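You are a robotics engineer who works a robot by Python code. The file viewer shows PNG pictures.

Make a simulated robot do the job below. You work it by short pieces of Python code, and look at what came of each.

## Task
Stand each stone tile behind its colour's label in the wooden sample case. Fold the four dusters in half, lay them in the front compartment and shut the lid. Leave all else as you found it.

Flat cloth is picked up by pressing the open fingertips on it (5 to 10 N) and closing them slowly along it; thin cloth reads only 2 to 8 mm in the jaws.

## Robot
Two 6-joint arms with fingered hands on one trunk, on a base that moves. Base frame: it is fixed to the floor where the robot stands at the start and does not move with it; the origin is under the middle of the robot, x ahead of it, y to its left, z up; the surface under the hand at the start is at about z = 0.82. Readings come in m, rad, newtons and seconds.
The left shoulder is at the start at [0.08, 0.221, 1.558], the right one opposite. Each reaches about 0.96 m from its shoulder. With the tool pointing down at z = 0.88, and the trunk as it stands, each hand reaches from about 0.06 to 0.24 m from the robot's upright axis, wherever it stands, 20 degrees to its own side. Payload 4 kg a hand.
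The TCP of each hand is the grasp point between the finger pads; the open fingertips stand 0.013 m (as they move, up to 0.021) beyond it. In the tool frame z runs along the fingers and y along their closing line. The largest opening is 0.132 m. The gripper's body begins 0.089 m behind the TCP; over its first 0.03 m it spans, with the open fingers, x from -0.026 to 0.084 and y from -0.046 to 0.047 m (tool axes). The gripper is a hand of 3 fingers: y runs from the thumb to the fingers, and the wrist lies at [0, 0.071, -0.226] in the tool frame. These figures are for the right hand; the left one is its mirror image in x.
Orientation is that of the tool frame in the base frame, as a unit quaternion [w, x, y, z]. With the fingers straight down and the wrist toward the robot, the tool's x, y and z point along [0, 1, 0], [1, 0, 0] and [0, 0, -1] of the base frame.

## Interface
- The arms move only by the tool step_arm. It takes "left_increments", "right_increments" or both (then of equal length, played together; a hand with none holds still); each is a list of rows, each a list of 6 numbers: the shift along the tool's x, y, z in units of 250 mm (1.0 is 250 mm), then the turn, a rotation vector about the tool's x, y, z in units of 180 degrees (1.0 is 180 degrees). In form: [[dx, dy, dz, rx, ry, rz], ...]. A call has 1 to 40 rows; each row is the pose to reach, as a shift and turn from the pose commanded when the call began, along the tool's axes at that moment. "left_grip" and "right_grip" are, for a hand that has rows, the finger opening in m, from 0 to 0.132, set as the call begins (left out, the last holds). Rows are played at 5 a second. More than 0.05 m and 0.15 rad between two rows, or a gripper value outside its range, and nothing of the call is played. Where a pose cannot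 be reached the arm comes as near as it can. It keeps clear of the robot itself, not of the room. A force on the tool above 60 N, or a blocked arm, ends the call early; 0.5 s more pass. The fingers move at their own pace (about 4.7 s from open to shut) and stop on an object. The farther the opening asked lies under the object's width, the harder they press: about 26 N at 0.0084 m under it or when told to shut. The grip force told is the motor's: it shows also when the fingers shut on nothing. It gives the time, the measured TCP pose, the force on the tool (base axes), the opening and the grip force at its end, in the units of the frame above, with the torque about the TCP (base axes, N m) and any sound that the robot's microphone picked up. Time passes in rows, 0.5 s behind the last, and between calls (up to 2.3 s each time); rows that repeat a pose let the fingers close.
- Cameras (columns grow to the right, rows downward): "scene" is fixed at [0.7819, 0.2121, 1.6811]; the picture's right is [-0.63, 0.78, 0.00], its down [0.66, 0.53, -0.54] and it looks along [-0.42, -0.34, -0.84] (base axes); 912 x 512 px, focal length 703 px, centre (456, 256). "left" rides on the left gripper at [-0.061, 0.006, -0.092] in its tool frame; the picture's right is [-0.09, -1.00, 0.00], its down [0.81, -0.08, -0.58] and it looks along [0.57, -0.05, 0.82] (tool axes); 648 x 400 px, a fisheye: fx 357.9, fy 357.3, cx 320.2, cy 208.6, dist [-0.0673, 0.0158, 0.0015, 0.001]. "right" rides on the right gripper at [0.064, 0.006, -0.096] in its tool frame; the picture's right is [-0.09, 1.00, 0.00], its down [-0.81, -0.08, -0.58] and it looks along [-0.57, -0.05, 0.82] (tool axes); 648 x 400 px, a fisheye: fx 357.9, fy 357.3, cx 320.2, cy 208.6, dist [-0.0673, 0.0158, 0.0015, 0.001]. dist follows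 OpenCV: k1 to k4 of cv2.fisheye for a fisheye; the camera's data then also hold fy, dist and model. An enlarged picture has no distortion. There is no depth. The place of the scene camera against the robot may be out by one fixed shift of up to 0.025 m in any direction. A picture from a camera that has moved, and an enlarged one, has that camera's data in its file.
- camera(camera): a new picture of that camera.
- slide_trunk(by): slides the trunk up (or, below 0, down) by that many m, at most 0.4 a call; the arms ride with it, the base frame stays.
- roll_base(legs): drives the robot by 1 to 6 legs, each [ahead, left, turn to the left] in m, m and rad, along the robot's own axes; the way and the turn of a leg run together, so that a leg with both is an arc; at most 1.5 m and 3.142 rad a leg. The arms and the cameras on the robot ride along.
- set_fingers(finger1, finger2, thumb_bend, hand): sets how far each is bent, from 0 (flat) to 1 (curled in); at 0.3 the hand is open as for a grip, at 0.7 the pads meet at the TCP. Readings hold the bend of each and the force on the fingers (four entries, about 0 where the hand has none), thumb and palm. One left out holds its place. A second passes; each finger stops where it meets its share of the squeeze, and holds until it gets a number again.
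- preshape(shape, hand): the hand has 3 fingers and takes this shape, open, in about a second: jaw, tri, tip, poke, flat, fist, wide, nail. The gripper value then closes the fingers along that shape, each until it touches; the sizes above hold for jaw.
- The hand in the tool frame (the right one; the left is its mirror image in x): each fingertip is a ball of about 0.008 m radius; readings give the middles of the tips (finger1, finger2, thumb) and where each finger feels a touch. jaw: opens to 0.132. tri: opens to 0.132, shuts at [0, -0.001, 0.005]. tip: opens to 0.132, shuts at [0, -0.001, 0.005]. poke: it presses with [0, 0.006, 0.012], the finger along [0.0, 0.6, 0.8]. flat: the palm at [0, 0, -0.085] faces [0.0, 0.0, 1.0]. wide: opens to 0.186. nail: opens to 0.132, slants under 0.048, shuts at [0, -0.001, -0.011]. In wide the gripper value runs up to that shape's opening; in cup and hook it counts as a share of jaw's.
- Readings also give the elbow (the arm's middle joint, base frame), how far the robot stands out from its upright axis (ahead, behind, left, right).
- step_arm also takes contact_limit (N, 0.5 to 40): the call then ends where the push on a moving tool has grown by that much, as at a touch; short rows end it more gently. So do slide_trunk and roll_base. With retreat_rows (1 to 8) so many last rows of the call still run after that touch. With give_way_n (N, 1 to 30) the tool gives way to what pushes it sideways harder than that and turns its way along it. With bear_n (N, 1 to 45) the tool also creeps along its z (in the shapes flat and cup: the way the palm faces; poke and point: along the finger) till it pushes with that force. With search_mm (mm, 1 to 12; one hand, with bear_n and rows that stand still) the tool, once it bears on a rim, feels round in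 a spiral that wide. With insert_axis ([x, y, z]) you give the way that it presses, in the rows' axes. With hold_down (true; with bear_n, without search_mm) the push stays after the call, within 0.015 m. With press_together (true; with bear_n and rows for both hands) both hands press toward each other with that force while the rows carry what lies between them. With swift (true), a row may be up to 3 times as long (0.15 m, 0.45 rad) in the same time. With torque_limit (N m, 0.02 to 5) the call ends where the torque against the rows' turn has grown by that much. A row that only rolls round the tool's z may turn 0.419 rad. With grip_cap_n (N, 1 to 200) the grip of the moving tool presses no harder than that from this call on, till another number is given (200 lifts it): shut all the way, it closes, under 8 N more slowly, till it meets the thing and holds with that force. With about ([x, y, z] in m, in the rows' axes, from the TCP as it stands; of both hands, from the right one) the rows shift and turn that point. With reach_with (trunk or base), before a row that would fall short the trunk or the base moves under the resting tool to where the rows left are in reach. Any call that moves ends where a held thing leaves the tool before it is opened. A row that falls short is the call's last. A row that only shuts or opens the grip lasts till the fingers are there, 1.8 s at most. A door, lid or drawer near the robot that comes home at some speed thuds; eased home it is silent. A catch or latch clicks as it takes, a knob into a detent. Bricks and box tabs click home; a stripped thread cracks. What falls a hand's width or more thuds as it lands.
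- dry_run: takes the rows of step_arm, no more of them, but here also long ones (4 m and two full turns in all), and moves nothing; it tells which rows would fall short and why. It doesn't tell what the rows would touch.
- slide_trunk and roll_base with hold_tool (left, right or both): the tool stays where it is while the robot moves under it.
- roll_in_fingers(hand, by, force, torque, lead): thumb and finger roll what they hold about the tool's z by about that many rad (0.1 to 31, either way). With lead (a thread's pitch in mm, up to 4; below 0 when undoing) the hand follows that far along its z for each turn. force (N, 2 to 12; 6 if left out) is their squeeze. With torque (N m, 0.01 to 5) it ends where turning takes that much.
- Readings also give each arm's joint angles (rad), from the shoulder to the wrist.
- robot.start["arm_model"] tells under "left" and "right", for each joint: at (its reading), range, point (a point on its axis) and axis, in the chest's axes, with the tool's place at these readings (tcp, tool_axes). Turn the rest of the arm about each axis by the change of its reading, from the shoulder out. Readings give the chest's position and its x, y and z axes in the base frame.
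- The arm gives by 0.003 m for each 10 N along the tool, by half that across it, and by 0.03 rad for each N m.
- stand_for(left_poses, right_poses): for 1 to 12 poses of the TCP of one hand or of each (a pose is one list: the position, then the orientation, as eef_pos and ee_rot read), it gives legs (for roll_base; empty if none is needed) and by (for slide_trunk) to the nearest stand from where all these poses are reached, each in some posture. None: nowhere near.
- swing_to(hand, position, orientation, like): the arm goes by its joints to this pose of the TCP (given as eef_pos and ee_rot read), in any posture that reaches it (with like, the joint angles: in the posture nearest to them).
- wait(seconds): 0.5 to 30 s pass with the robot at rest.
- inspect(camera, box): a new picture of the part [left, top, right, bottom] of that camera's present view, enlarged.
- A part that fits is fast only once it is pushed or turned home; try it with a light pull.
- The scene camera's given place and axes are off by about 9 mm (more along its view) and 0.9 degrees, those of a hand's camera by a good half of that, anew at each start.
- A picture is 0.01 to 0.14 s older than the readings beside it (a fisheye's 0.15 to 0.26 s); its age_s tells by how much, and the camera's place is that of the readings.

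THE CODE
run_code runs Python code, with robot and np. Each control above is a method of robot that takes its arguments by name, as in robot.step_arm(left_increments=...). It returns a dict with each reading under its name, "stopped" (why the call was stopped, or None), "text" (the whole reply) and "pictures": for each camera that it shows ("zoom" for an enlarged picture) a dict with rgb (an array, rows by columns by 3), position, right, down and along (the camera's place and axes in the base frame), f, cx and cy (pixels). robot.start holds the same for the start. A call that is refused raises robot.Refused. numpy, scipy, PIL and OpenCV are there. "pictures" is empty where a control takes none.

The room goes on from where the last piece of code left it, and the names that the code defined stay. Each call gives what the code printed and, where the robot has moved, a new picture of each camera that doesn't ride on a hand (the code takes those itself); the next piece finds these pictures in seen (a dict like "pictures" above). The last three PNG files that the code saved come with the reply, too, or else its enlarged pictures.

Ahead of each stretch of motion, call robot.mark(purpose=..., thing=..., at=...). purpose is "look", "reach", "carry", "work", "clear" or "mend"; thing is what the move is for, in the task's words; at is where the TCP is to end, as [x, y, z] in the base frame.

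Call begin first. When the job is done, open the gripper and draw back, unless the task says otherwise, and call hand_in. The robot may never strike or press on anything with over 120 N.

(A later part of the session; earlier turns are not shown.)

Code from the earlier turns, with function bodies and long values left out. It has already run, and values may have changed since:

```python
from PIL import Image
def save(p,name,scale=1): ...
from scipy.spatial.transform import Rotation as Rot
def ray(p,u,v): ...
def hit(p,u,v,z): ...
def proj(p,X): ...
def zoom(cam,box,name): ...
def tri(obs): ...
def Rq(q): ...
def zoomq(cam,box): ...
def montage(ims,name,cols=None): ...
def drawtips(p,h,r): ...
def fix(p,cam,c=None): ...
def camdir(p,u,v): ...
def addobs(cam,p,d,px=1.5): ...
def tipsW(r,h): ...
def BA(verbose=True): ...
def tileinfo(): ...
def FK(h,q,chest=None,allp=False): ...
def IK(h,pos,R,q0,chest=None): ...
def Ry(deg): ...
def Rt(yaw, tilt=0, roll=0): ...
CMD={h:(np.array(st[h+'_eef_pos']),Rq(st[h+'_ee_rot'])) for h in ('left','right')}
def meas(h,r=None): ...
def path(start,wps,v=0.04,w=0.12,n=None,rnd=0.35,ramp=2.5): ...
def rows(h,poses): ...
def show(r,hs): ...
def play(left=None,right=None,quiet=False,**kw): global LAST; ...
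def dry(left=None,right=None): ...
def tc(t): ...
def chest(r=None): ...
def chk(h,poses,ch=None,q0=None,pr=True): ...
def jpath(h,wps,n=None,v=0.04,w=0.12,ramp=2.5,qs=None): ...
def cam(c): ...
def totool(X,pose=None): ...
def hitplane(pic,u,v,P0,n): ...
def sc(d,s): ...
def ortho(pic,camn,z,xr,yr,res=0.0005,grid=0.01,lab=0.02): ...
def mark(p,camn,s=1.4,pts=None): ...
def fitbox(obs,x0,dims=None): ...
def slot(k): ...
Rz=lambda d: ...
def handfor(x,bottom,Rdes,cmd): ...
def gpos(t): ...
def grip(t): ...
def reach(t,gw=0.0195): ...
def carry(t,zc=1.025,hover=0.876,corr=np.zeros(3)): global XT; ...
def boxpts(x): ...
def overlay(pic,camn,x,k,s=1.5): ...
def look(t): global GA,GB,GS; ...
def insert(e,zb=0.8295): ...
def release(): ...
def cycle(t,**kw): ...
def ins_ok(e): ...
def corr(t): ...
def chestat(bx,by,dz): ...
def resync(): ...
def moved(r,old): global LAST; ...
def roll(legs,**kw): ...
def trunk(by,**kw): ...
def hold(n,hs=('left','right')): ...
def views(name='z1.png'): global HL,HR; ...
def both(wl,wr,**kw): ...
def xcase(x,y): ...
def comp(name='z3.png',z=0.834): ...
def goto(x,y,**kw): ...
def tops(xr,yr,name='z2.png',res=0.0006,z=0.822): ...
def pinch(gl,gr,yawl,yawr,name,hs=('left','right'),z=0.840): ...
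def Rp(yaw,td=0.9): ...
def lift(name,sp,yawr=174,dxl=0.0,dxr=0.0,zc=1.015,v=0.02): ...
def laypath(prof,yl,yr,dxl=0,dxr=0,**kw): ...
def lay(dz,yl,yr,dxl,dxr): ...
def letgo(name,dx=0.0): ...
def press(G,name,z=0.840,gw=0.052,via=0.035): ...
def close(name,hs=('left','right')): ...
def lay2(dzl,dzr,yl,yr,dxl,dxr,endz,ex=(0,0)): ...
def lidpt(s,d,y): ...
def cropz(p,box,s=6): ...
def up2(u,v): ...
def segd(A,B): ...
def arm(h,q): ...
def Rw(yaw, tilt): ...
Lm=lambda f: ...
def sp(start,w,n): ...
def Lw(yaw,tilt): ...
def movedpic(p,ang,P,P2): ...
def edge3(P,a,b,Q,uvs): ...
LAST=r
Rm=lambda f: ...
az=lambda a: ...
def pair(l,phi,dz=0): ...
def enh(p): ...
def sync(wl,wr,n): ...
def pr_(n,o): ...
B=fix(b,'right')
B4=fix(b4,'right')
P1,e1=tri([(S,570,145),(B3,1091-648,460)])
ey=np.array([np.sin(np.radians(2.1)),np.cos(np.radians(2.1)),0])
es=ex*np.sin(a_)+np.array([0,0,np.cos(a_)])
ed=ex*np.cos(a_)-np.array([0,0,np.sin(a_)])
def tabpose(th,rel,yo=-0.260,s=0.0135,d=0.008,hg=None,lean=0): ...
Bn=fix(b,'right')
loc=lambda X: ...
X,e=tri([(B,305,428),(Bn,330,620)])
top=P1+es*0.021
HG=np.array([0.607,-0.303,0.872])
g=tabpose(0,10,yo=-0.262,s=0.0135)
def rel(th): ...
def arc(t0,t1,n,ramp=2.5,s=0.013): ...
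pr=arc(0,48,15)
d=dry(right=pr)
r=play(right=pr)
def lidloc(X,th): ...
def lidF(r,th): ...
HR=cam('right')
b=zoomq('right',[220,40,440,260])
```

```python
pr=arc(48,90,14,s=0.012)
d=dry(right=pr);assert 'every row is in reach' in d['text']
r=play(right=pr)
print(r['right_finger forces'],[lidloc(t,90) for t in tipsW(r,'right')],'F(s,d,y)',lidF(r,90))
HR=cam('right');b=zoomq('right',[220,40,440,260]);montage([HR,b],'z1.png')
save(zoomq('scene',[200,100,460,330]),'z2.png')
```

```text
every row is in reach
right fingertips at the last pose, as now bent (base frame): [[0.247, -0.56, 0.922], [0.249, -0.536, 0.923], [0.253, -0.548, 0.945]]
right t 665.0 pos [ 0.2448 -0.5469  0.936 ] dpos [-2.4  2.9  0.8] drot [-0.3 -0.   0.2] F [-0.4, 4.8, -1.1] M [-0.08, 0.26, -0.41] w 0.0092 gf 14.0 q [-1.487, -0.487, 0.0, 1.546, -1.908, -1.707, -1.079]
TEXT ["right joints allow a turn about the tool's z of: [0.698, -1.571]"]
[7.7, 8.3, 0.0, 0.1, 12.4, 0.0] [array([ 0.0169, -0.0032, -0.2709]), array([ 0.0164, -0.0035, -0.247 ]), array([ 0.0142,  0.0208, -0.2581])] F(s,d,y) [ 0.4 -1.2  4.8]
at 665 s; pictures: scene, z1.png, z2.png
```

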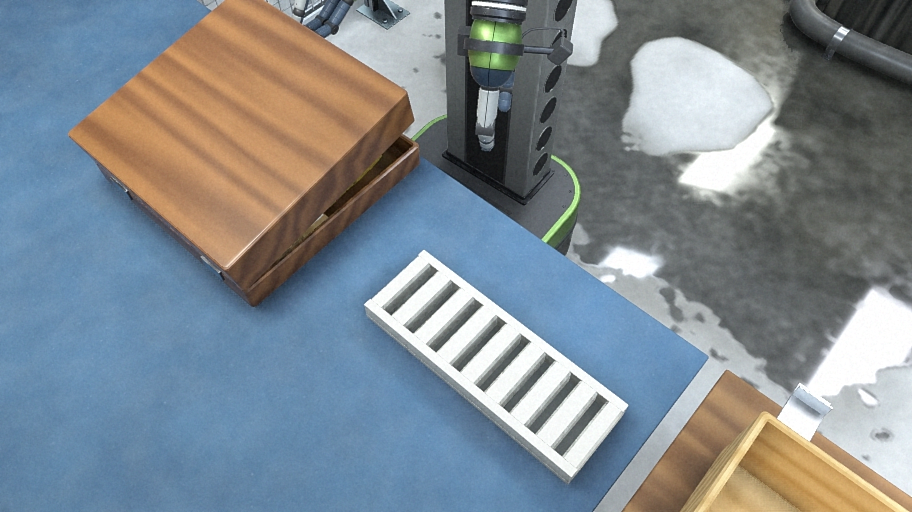

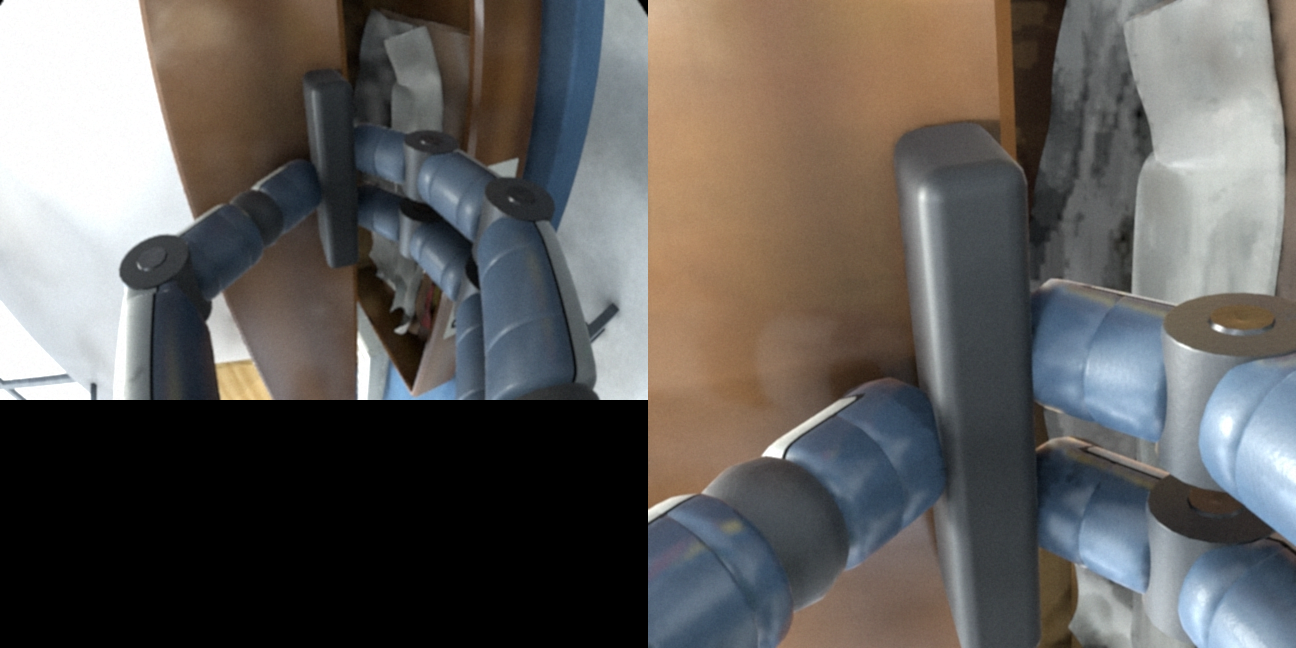

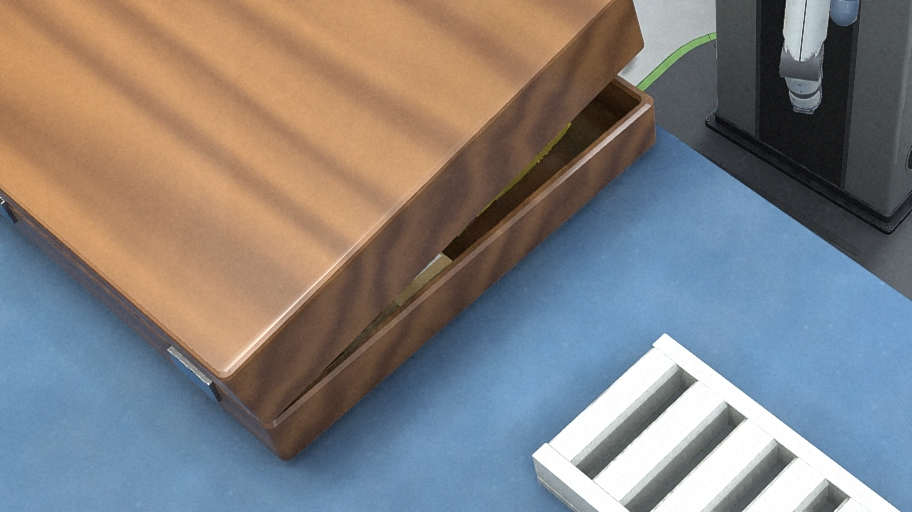

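```python
ths=[90.6,91.4,92.2,93,93.8,94.6,95.3,95.9,96.4,96.8,97.15,97.45,97.7,97.95,98.2,98.45,98.7,98.95,99.2]
pr=[tabpose(t,rel(t),yo=-0.2612,s=0.012) for t in ths]
d=dry(right=pr);assert 'every row is in reach' in d['text']
r=play(right=pr,contact_limit=6)
print(r['text'][-400:])
print(r['right_finger forces'],[lidloc(t,98) for t in tipsW(r,'right')],'F(s,d,y)',lidF(r,98))
HR=cam('right');b=zoomq('right',[280,0,440,140]);montage([HR,b],'z1.png')
save(zoomq('scene',[200,100,460,330]),'z2.png')
```

```text
every row is in reach
right fingertips at the last pose, as now bent (base frame): [[0.243, -0.559, 0.866], [0.245, -0.535, 0.865], [0.247, -0.547, 0.89]]
right t 669.3 pos [ 0.2394 -0.5466  0.8796] dpos [-2.3  2.2  1.1] drot [-0.1 -0.2  0.3] F [-3.2, 0.7, -1.5] M [0.02, -0.05, 0.01] w 0.0097 gf 13.5 q [-1.517, -0.305, 0.0, 1.087, -1.944, -1.904, -0.845]
TEXT ["right joints allow a turn about the tool's z of: [0.175, -1.92]"]
305, 0.0, 1.087, -1.944, -1.904, -0.845]
right_elbow: [-0.006, -0.753, 1.1249]
right joints allow a turn about the tool's z of: [0.175, -1.92]
trunk travel left (down, up): [-0.747, 0.093]
robot x, y, heading: [-0.0831, -0.4586, 0.012]
stands out: [0.43, 0.29, 0.38, 0.37]
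chest position: [-0.0838, -0.4564, 1.4943]
chest axes: [[1.0, 0.0086, -0.0003], [-0.0086, 1.0, -0.0001], [0.0003, 0.0001, 1.0]]
[7.5, 8.5, 0.1, 0.0, 14.1, 0.1] [array([ 0.0168, -0.0098, -0.2708]), array([ 0.017 , -0.0089, -0.2465]), array([ 0.0141,  0.0142, -0.258 ])] F(s,d,y) [ 3.2 -1.5  0.6]
at 669 s; pictures: scene, z1.png, z2.png
```

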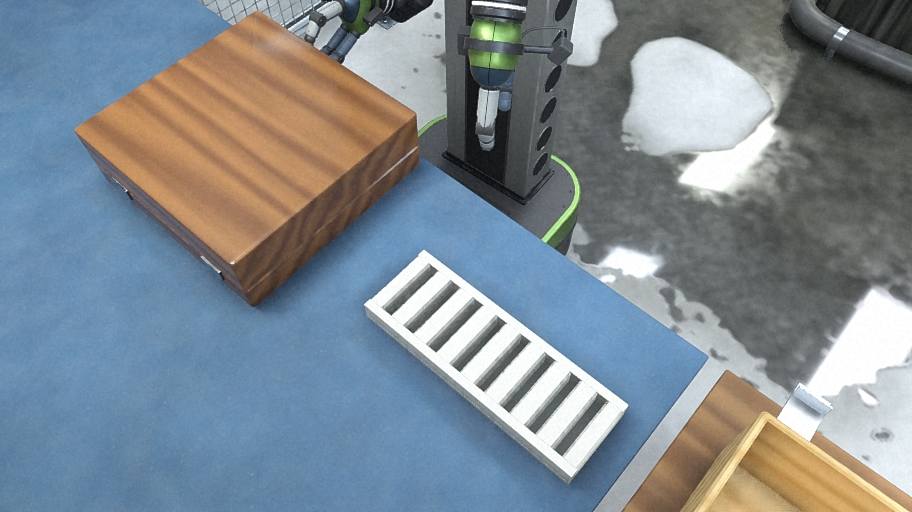

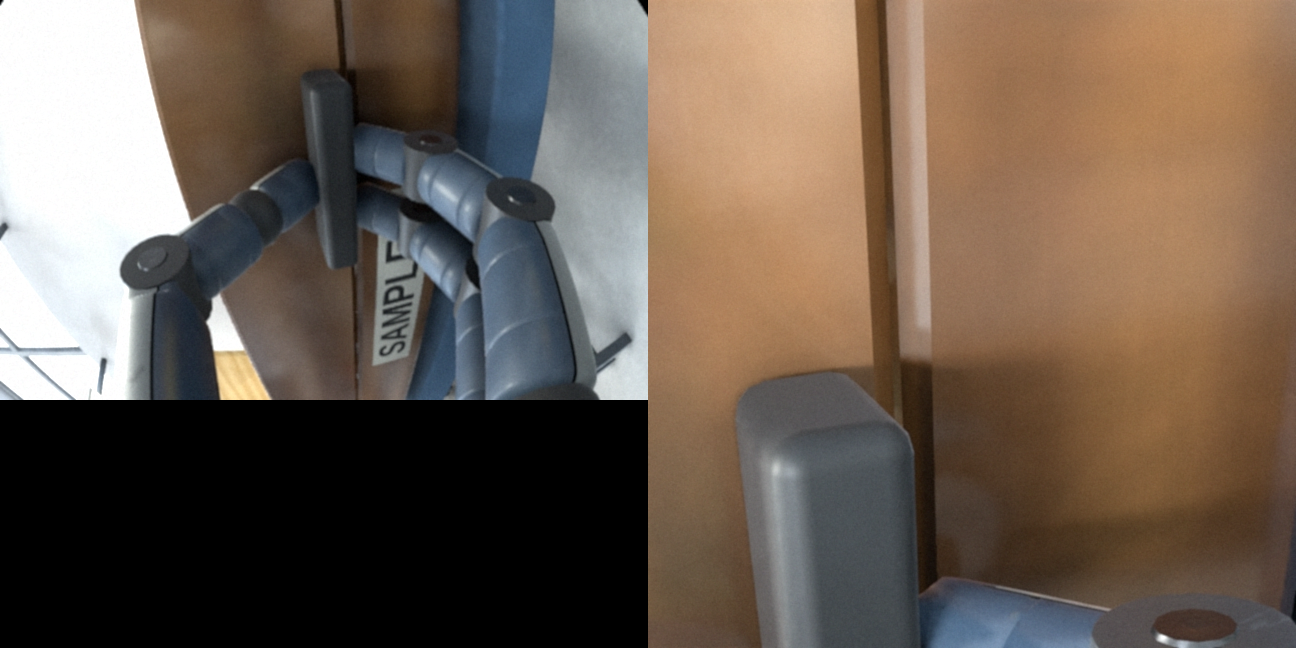

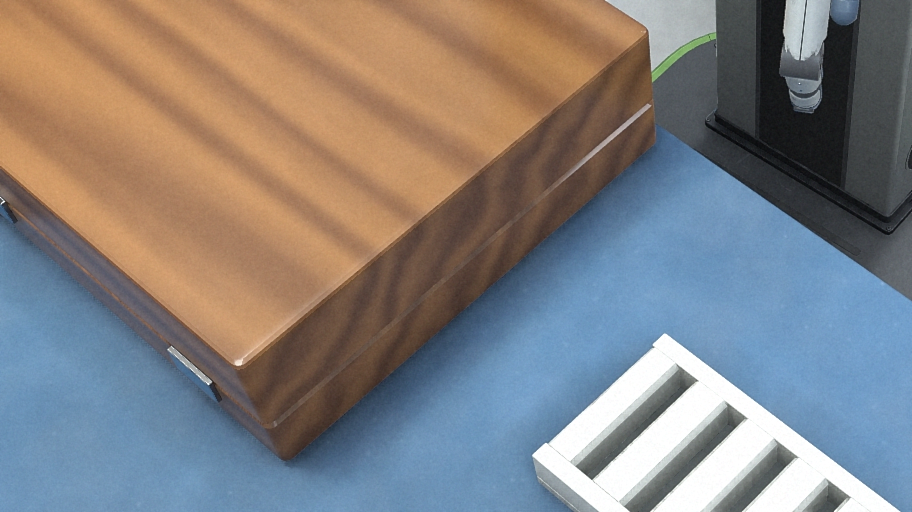

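```python
ths=[99.35,99.5,99.65,99.8,99.95,100.1,100.25,100.4]
pr=[tabpose(t,rel(t),yo=-0.2612,s=0.0125) for t in ths]
d=dry(right=pr);assert 'every row is in reach' in d['text']
r=play(right=pr,contact_limit=5)
print(r['text'][-300:])
print(r['right_finger forces'],[lidloc(t,99.5) for t in tipsW(r,'right')],'F(s,d,y)',lidF(r,98))
HR=cam('right');b=zoomq('right',[280,0,440,140]);montage([HR,b],'z1.png')
save(zoomq('scene',[200,100,460,330]),'z2.png')
```

```text
every row is in reach
right fingertips at the last pose, as now bent (base frame): [[0.243, -0.559, 0.858], [0.244, -0.535, 0.859], [0.246, -0.547, 0.882]]
right t 670.6 pos [ 0.2392 -0.5468  0.8785] dpos [0. 0. 0.] drot [0. 0. 0.] F [-1.5, 2.1, -3.0] M [-0.01, -0.07, -0.04] w 0.0103 gf 13.8 q [-1.518, -0.302, 0.0, 1.077, -1.944, -1.909, -0.84]
STOPPED stopped in row 4 (right hand): the force on the tool changed by as much as was asked; the commanded pose now lies on the row's line, as far along as the tool got
TEXT ["right joints allow a turn about the tool's z of: [0.175, -1.92]", "stopped in row 4 (right hand): the force on the tool changed by as much as was asked; the commanded pose now lies on the row's line, as far along as the tool got"]
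.38, 0.37]
chest position: [-0.0836, -0.4562, 1.4942]
chest axes: [[1.0, 0.0087, -0.0004], [-0.0087, 1.0, -0.0003], [0.0004, 0.0003, 1.0]]
stopped in row 4 (right hand): the force on the tool changed by as much as was asked; the commanded pose now lies on the row's line, as far along as the tool got
[7.5, 8.3, 0.0, 0.1, 13.1, 0.0] [array([ 0.0175, -0.0006, -0.2714]), array([ 0.0169,  0.    , -0.2472]), array([ 0.0131,  0.0237, -0.2589])] F(s,d,y) [ 1.6 -3.   2. ]
at 671 s; pictures: scene, z1.png, z2.png
```

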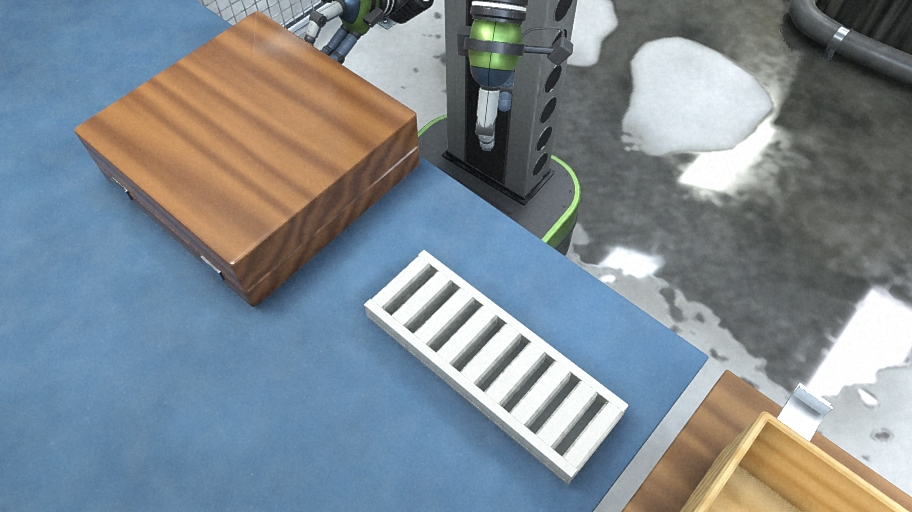

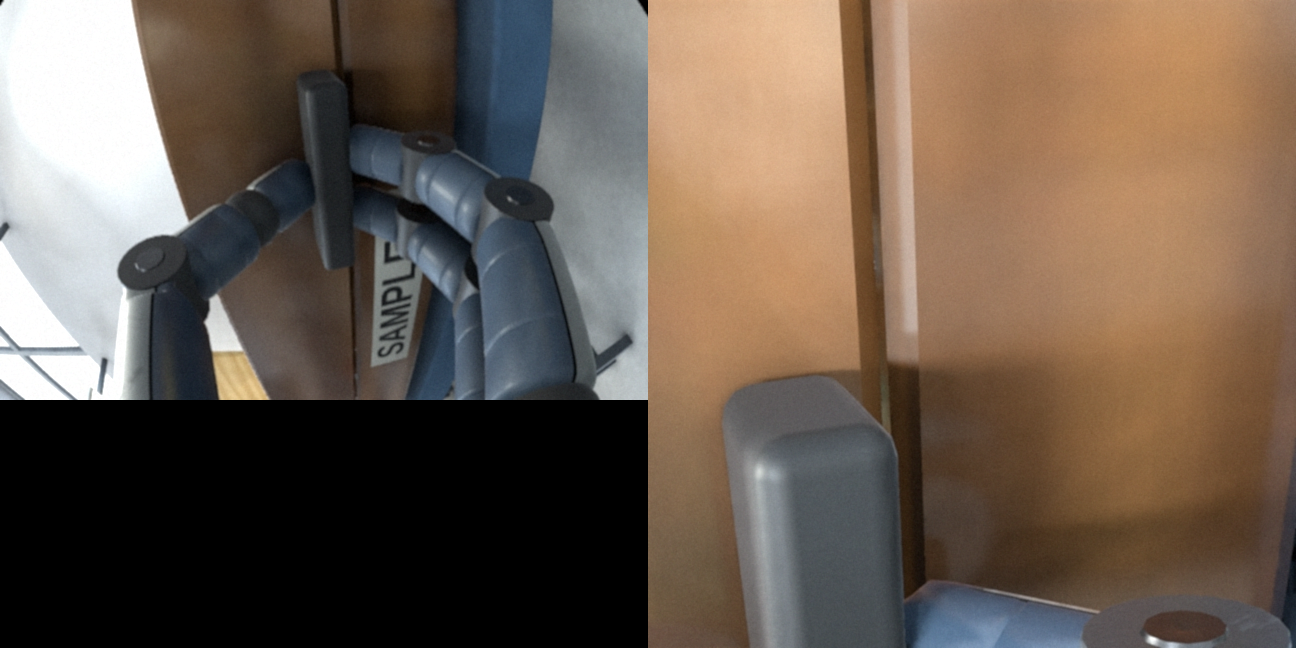

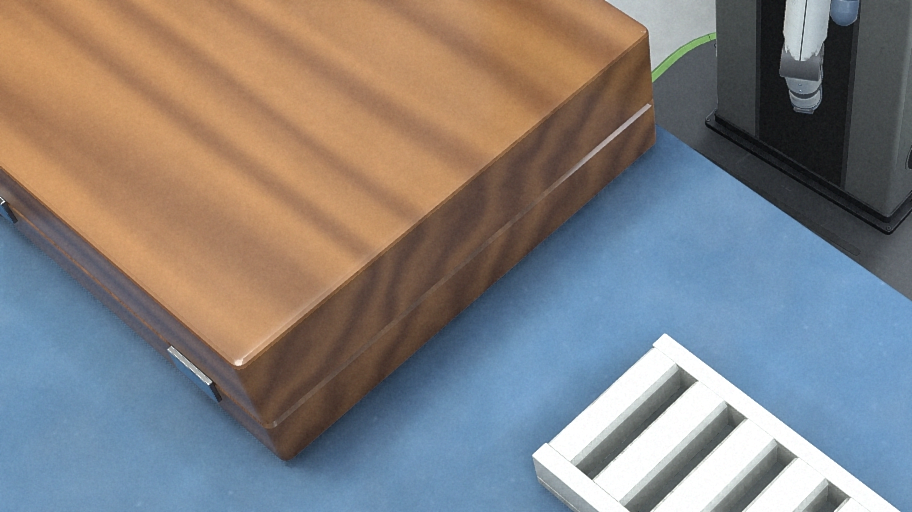

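```python
r0=CMD['right'];p0=r0[0]
ch=chest()
wr=[(p0+[-0.002,0,0.001],r0[1]),(p0+[-0.022,-0.006,0.003],r0[1]),(p0+[-0.042,-0.035,0.018],Rt(177.9,72)),(p0+[-0.050,-0.085,0.075],Rt(175,58)),(p0+[-0.04,-0.11,0.13],Rt(172,48))]
pr=[wr[0]]*2+sp(wr[0],wr[1:],13)
q=np.array(LAST['right_joint angles'])
for p,R in pr:
    q,e=IK('right',p,R,q,ch);print(p.round(3),q.round(2),round(e,4))
d=dry(right=pr)
```

```text
[ 0.237 -0.547  0.88 ] [-1.51 -0.3   0.    1.08 -1.95 -1.9  -0.84] 0.0
[ 0.237 -0.547  0.88 ] [-1.51 -0.3   0.    1.08 -1.95 -1.9  -0.84] 0.0
[ 0.236 -0.547  0.88 ] [-1.52 -0.3   0.    1.08 -1.94 -1.91 -0.84] 0.0
[ 0.231 -0.547  0.88 ] [-1.55 -0.31  0.    1.08 -1.92 -1.93 -0.85] 0.0
[ 0.224 -0.549  0.881] [-1.6  -0.31  0.    1.09 -1.89 -1.96 -0.87] 0.0
[ 0.216 -0.554  0.882] [-1.67 -0.33  0.    1.11 -1.85 -2.   -0.88] 0.0
[ 0.208 -0.562  0.884] [-1.75 -0.38  0.    1.2  -1.78 -2.02 -0.9 ] 0.0
[ 0.2   -0.574  0.89 ] [-1.82 -0.44  0.    1.31 -1.72 -2.03 -0.93] 0.0033
[ 0.194 -0.591  0.905] [-1.87 -0.54  0.    1.48 -1.65 -2.03 -0.98] 0.0075
[ 0.19  -0.611  0.926] [-1.89 -0.63  0.    1.67 -1.58 -2.02 -1.03] 0.0119
[ 0.189 -0.629  0.95 ] [-1.89 -0.74  0.    1.87 -1.51 -1.99 -1.07] 0.0139
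[ 0.191 -0.643  0.972] [-1.89 -0.83  0.    2.01 -1.47 -1.98 -1.1 ] 0.0115
[ 0.195 -0.651  0.993] [-1.89 -0.9   0.    2.13 -1.43 -1.96 -1.11] 0.0055
[ 0.198 -0.655  1.005] [-1.89 -0.94  0.    2.2  -1.4  -1.95 -1.12] 0.0009
[ 0.199 -0.657  1.008] [-1.86 -0.95  0.    2.22 -1.41 -1.92 -1.12] 0.0
right hand would fall short: row 7, 8, 9, 10, 11, 12, 13, 14, 15 (row 7: joint 5 at its end (1 is at the shoulder); short by 0.013 m and 0.052 rad; no clear posture reaches the last pose from here; it does with the base 0.0 m ahead and 0.1 to the left; it does with the tool turned by [-0.14, -0.157, -0.157] rad about the base axes; with reach_with the robot looks for a place from which the rows are in reach)
right fingertips at the last pose, as now bent (base frame): [[0.195, -0.667, 0.996], [0.199, -0.643, 0.998], [0.211, -0.659, 1.015]]
at 671 s; pictures: scene
```

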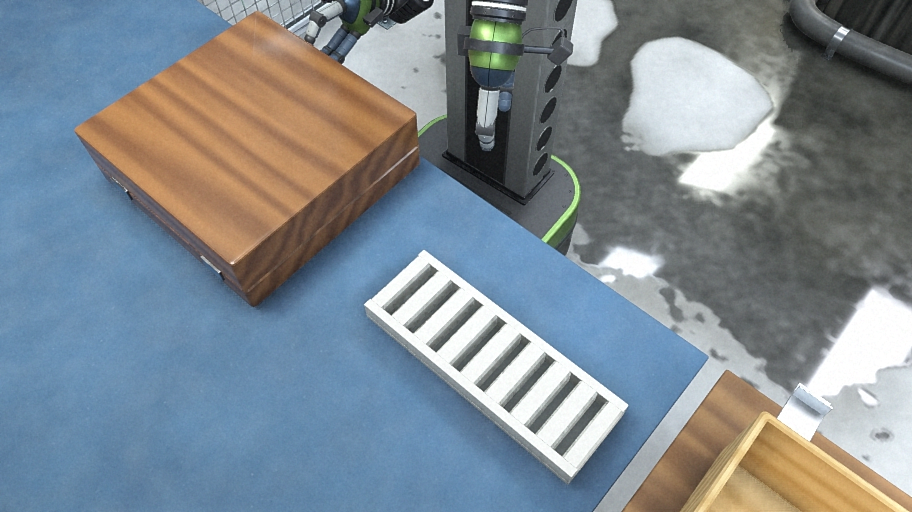

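```python
S=fix(seen['scene'],'scene')
for uv in [(575,65),(615,25),(520,50),(625,130),(640,45),(700,152),(770,100),(790,15),(850,55),(910,85),(385,18),(578,200)]:
    print(uv,hitplane(S,*uv,[0,0,0],np.array([0,0,1.])).round(2))
HL=cam('left');save(HL,'z1.png',1.5)
```

```text
(575, 65) [-0.91 -0.64  0.  ]
(615, 25) [-1.17 -0.65  0.  ]
(520, 50) [-0.85 -0.83  0.  ]
(625, 130) [-0.76 -0.35  0.  ]
(640, 45) [-1.14 -0.52  0.  ]
(700, 152) [-0.83 -0.12  0.  ]
(770, 100) [-1.17 -0.05 -0.  ]
(790, 15) [-1.62 -0.18  0.  ]
(850, 55) [-1.55  0.07  0.  ]
(910, 85) [-1.53  0.29  0.  ]
(385, 18) [-0.69 -1.32  0.  ]
(578, 200) [-0.43 -0.31  0.  ]
at 671 s; pictures: z1.png
```

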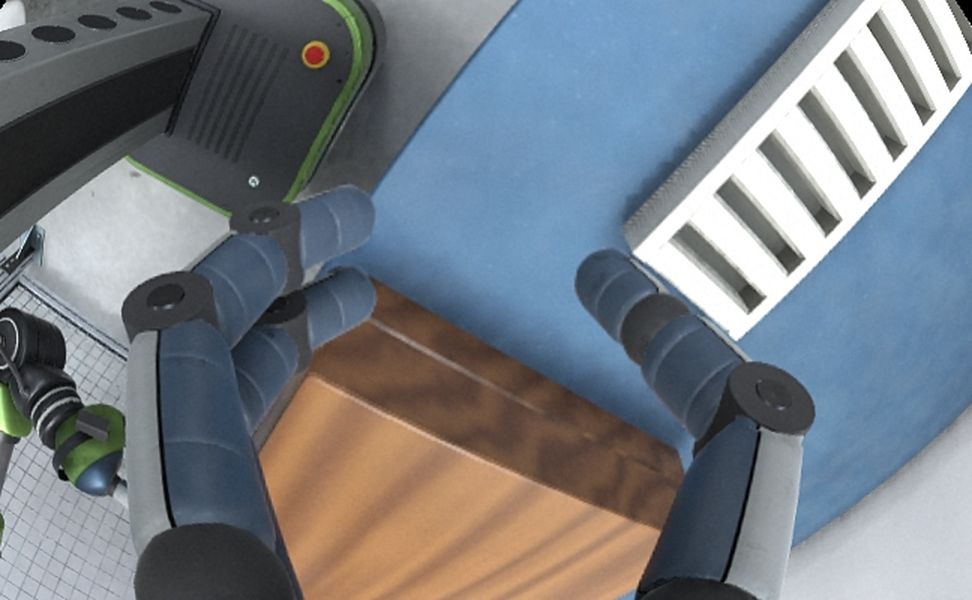

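```python
r0=CMD['right'];p0=r0[0]
robot.mark(purpose='clear',thing='lid',at=[float(p0[0]-0.19),float(p0[1]),float(p0[2])])
r=play(right=[(p0+[0,0,0.0005],r0[1]),(p0+[-0.001,0,0.001],r0[1]),(p0+[-0.004,0,0.0015],r0[1]),(p0+[-0.009,0,0.002],r0[1])],right_grip=0.036)
assert not r['stopped'] and r['right_grip_width']>0.028, r['text']
r=roll([[-0.18,0.0,0.0]])
print(r['text'][-200:])
views()
save(zoomq('scene',[60,0,460,330]),'z2.png')
b=zoomq('right',[220,0,480,330]);save(b,'z3.png')
```

```text
right t 673.5 pos [ 0.2317 -0.5472  0.8801] dpos [ 1.5 -0.4 -0.4] drot [-0.  -0.1 -0.1] F [0.8, 0.1, 0.5] M [0.01, 0.09, -0.04] w 0.0359 gf 0.0 q [-1.574, -0.305, 0.0, 1.086, -1.909, -1.946, -0.86]
TEXT ["right joints allow a turn about the tool's z of: [0.175, -1.92]"]
left t 675.5 pos [ 0.097  -0.1504  1.0204] dpos [0. 0. 0.] drot [0. 0. 0.] F [1.8, -1.9, -0.4] M [0.12, 0.1, 0.13] w 0.0502 gf 0.0 q [0.222, -0.354, 0.0, 2.381, -0.169, -1.351, -2.904]
right t 675.5 pos [ 0.0501 -0.5478  0.8806] dpos [0. 0. 0.] drot [0. 0. 0.] F [0.3, -0.3, 0.0] M [0.0, 0.02, 0.05] w 0.0359 gf 0.1 q [-1.574, -0.304, 0.0, 1.086, -1.909, -1.946, -0.86]
base [-0.2619, -0.4551, 0.01] chest [-0.2659, -0.4581, 1.4943]
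ing: [-0.2619, -0.4551, 0.01]
stands out: [0.43, 0.29, 0.38, 0.37]
chest position: [-0.2659, -0.4581, 1.4943]
chest axes: [[0.9999, 0.0103, 0.0009], [-0.0103, 0.9999, -0.0001], [-0.0009, 0.0001, 1.0]]
at 676 s; pictures: scene, z1.png, z2.png, z3.png
```

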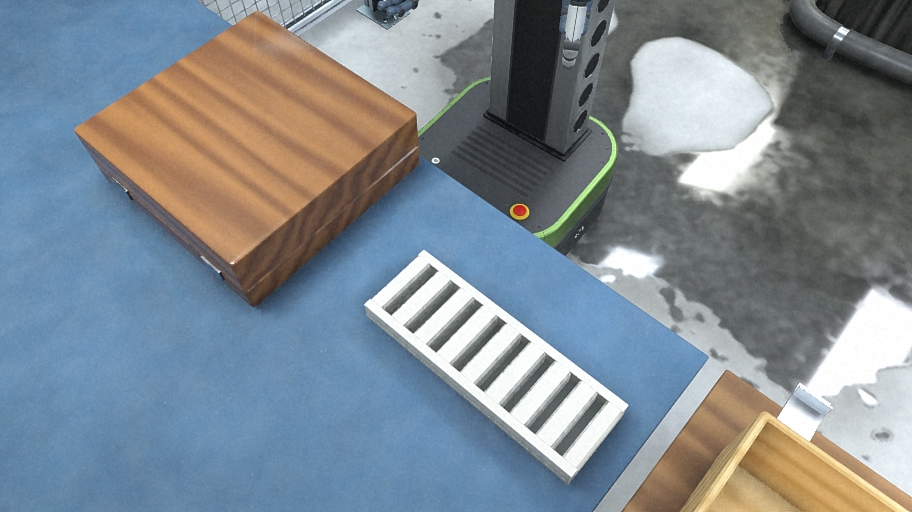

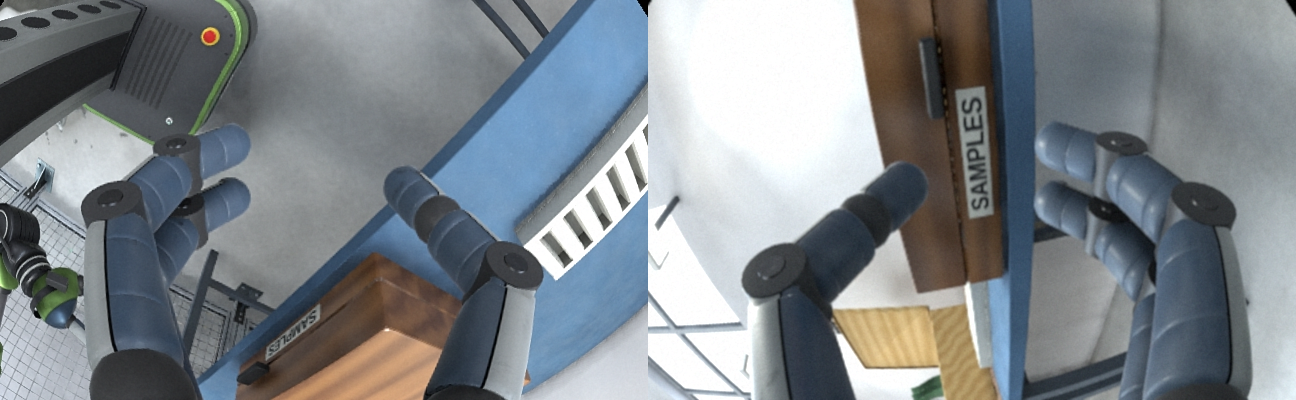

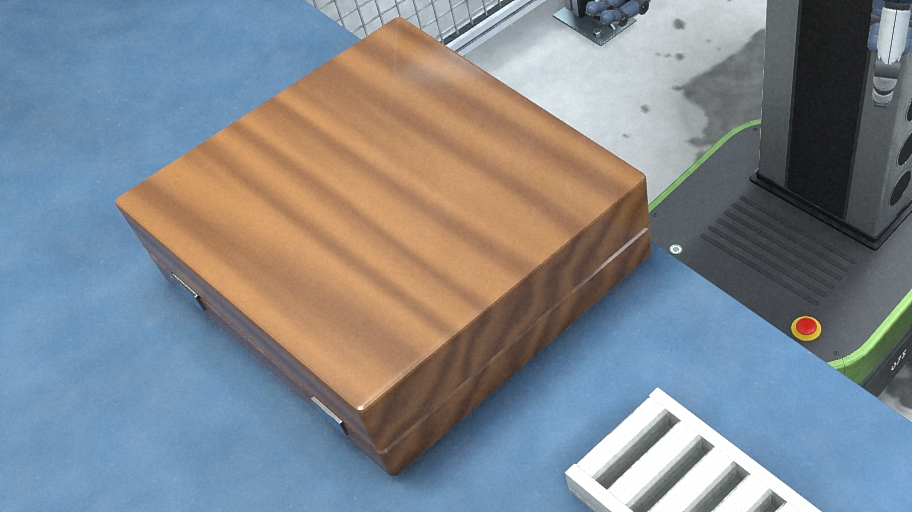

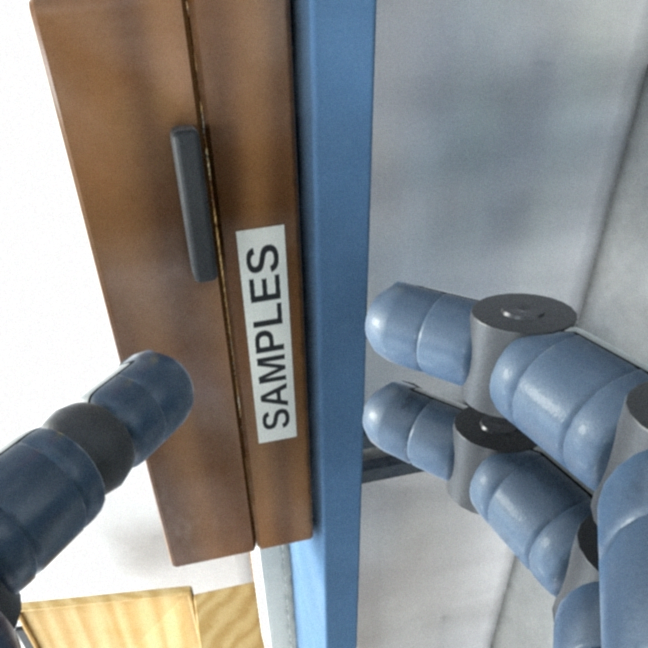

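```python
s0=robot.start['pictures']['scene'];s1=cam('scene')
Image.fromarray(np.vstack([s0['rgb'],s1['rgb']])).save('z1.png')
Image.fromarray(((s0['rgb'].astype(float)+s1['rgb'])/2).astype(np.uint8)).resize((1368,768),Image.LANCZOS).save('z2.png')
b=zoomq('right',[260,150,380,310]);Zs=zoomq('scene',[225,130,435,315]);montage([b,Zs],'z3.png')
```

```text
at 676 s; pictures: z1.png, z2.png, z3.png
```

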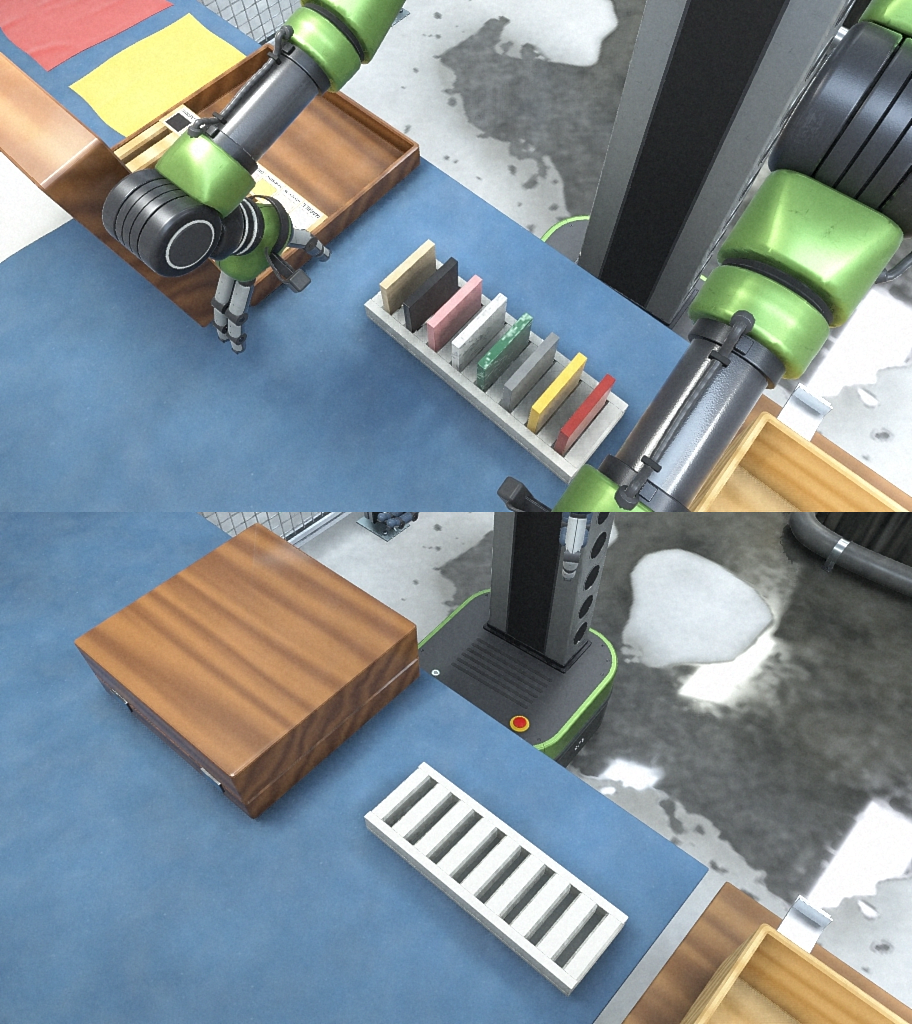

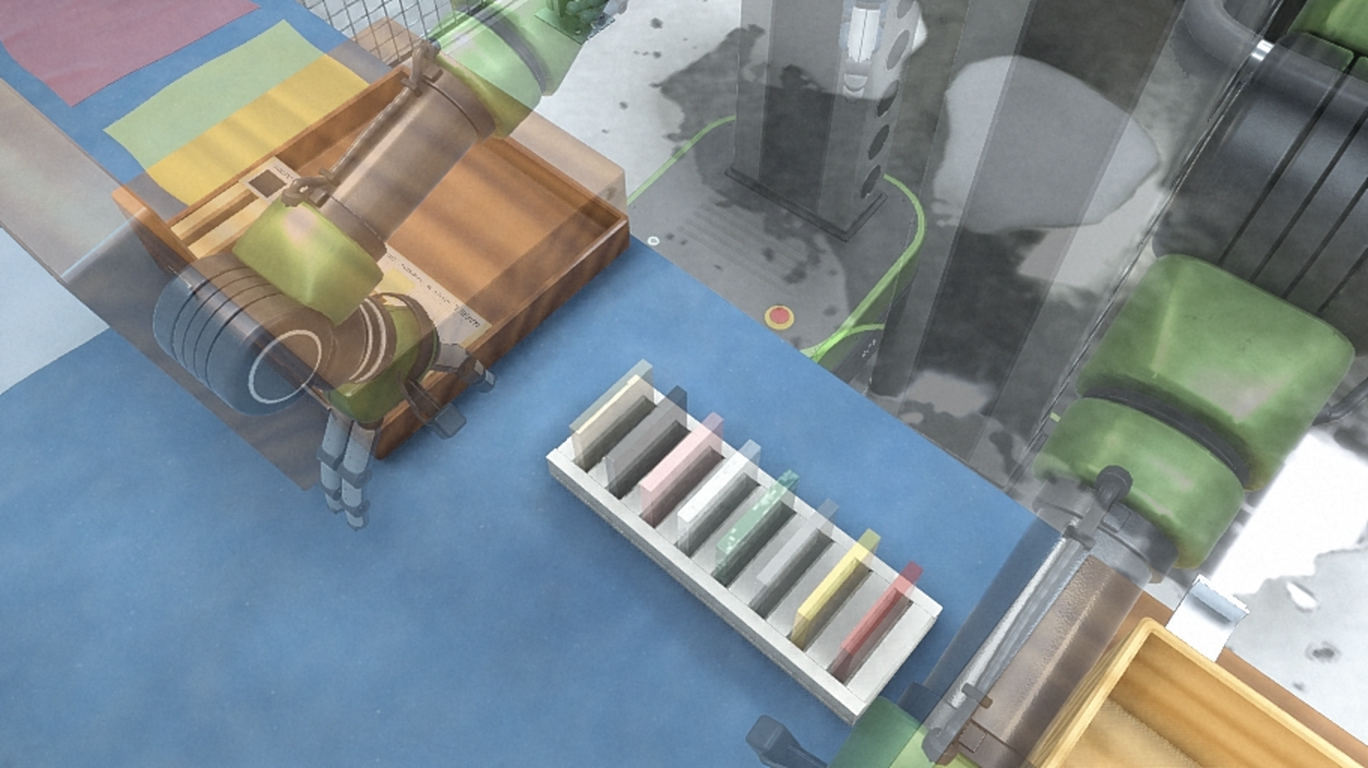

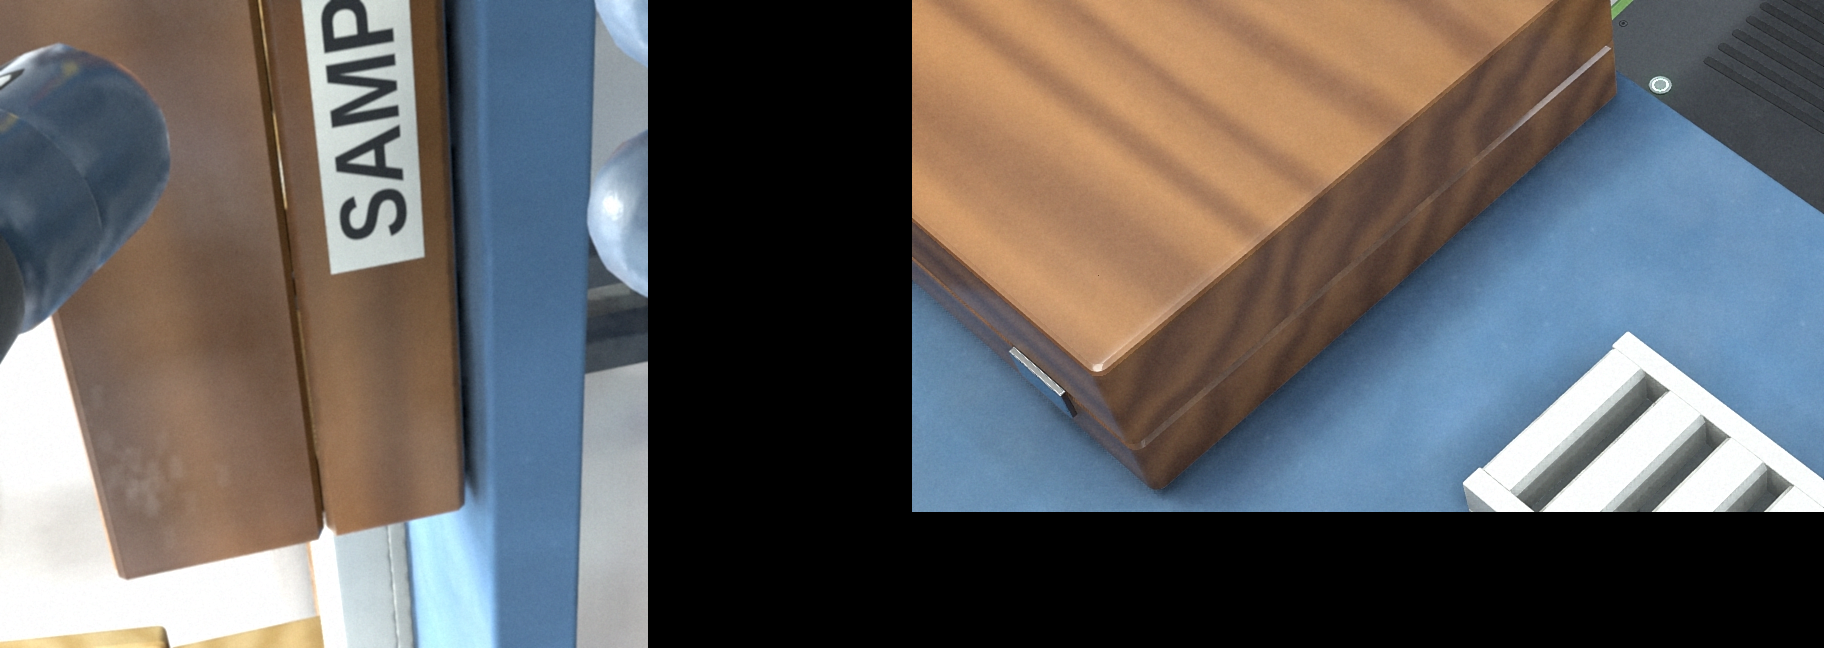

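Request:
hand_in()

```text
Handed in.
```

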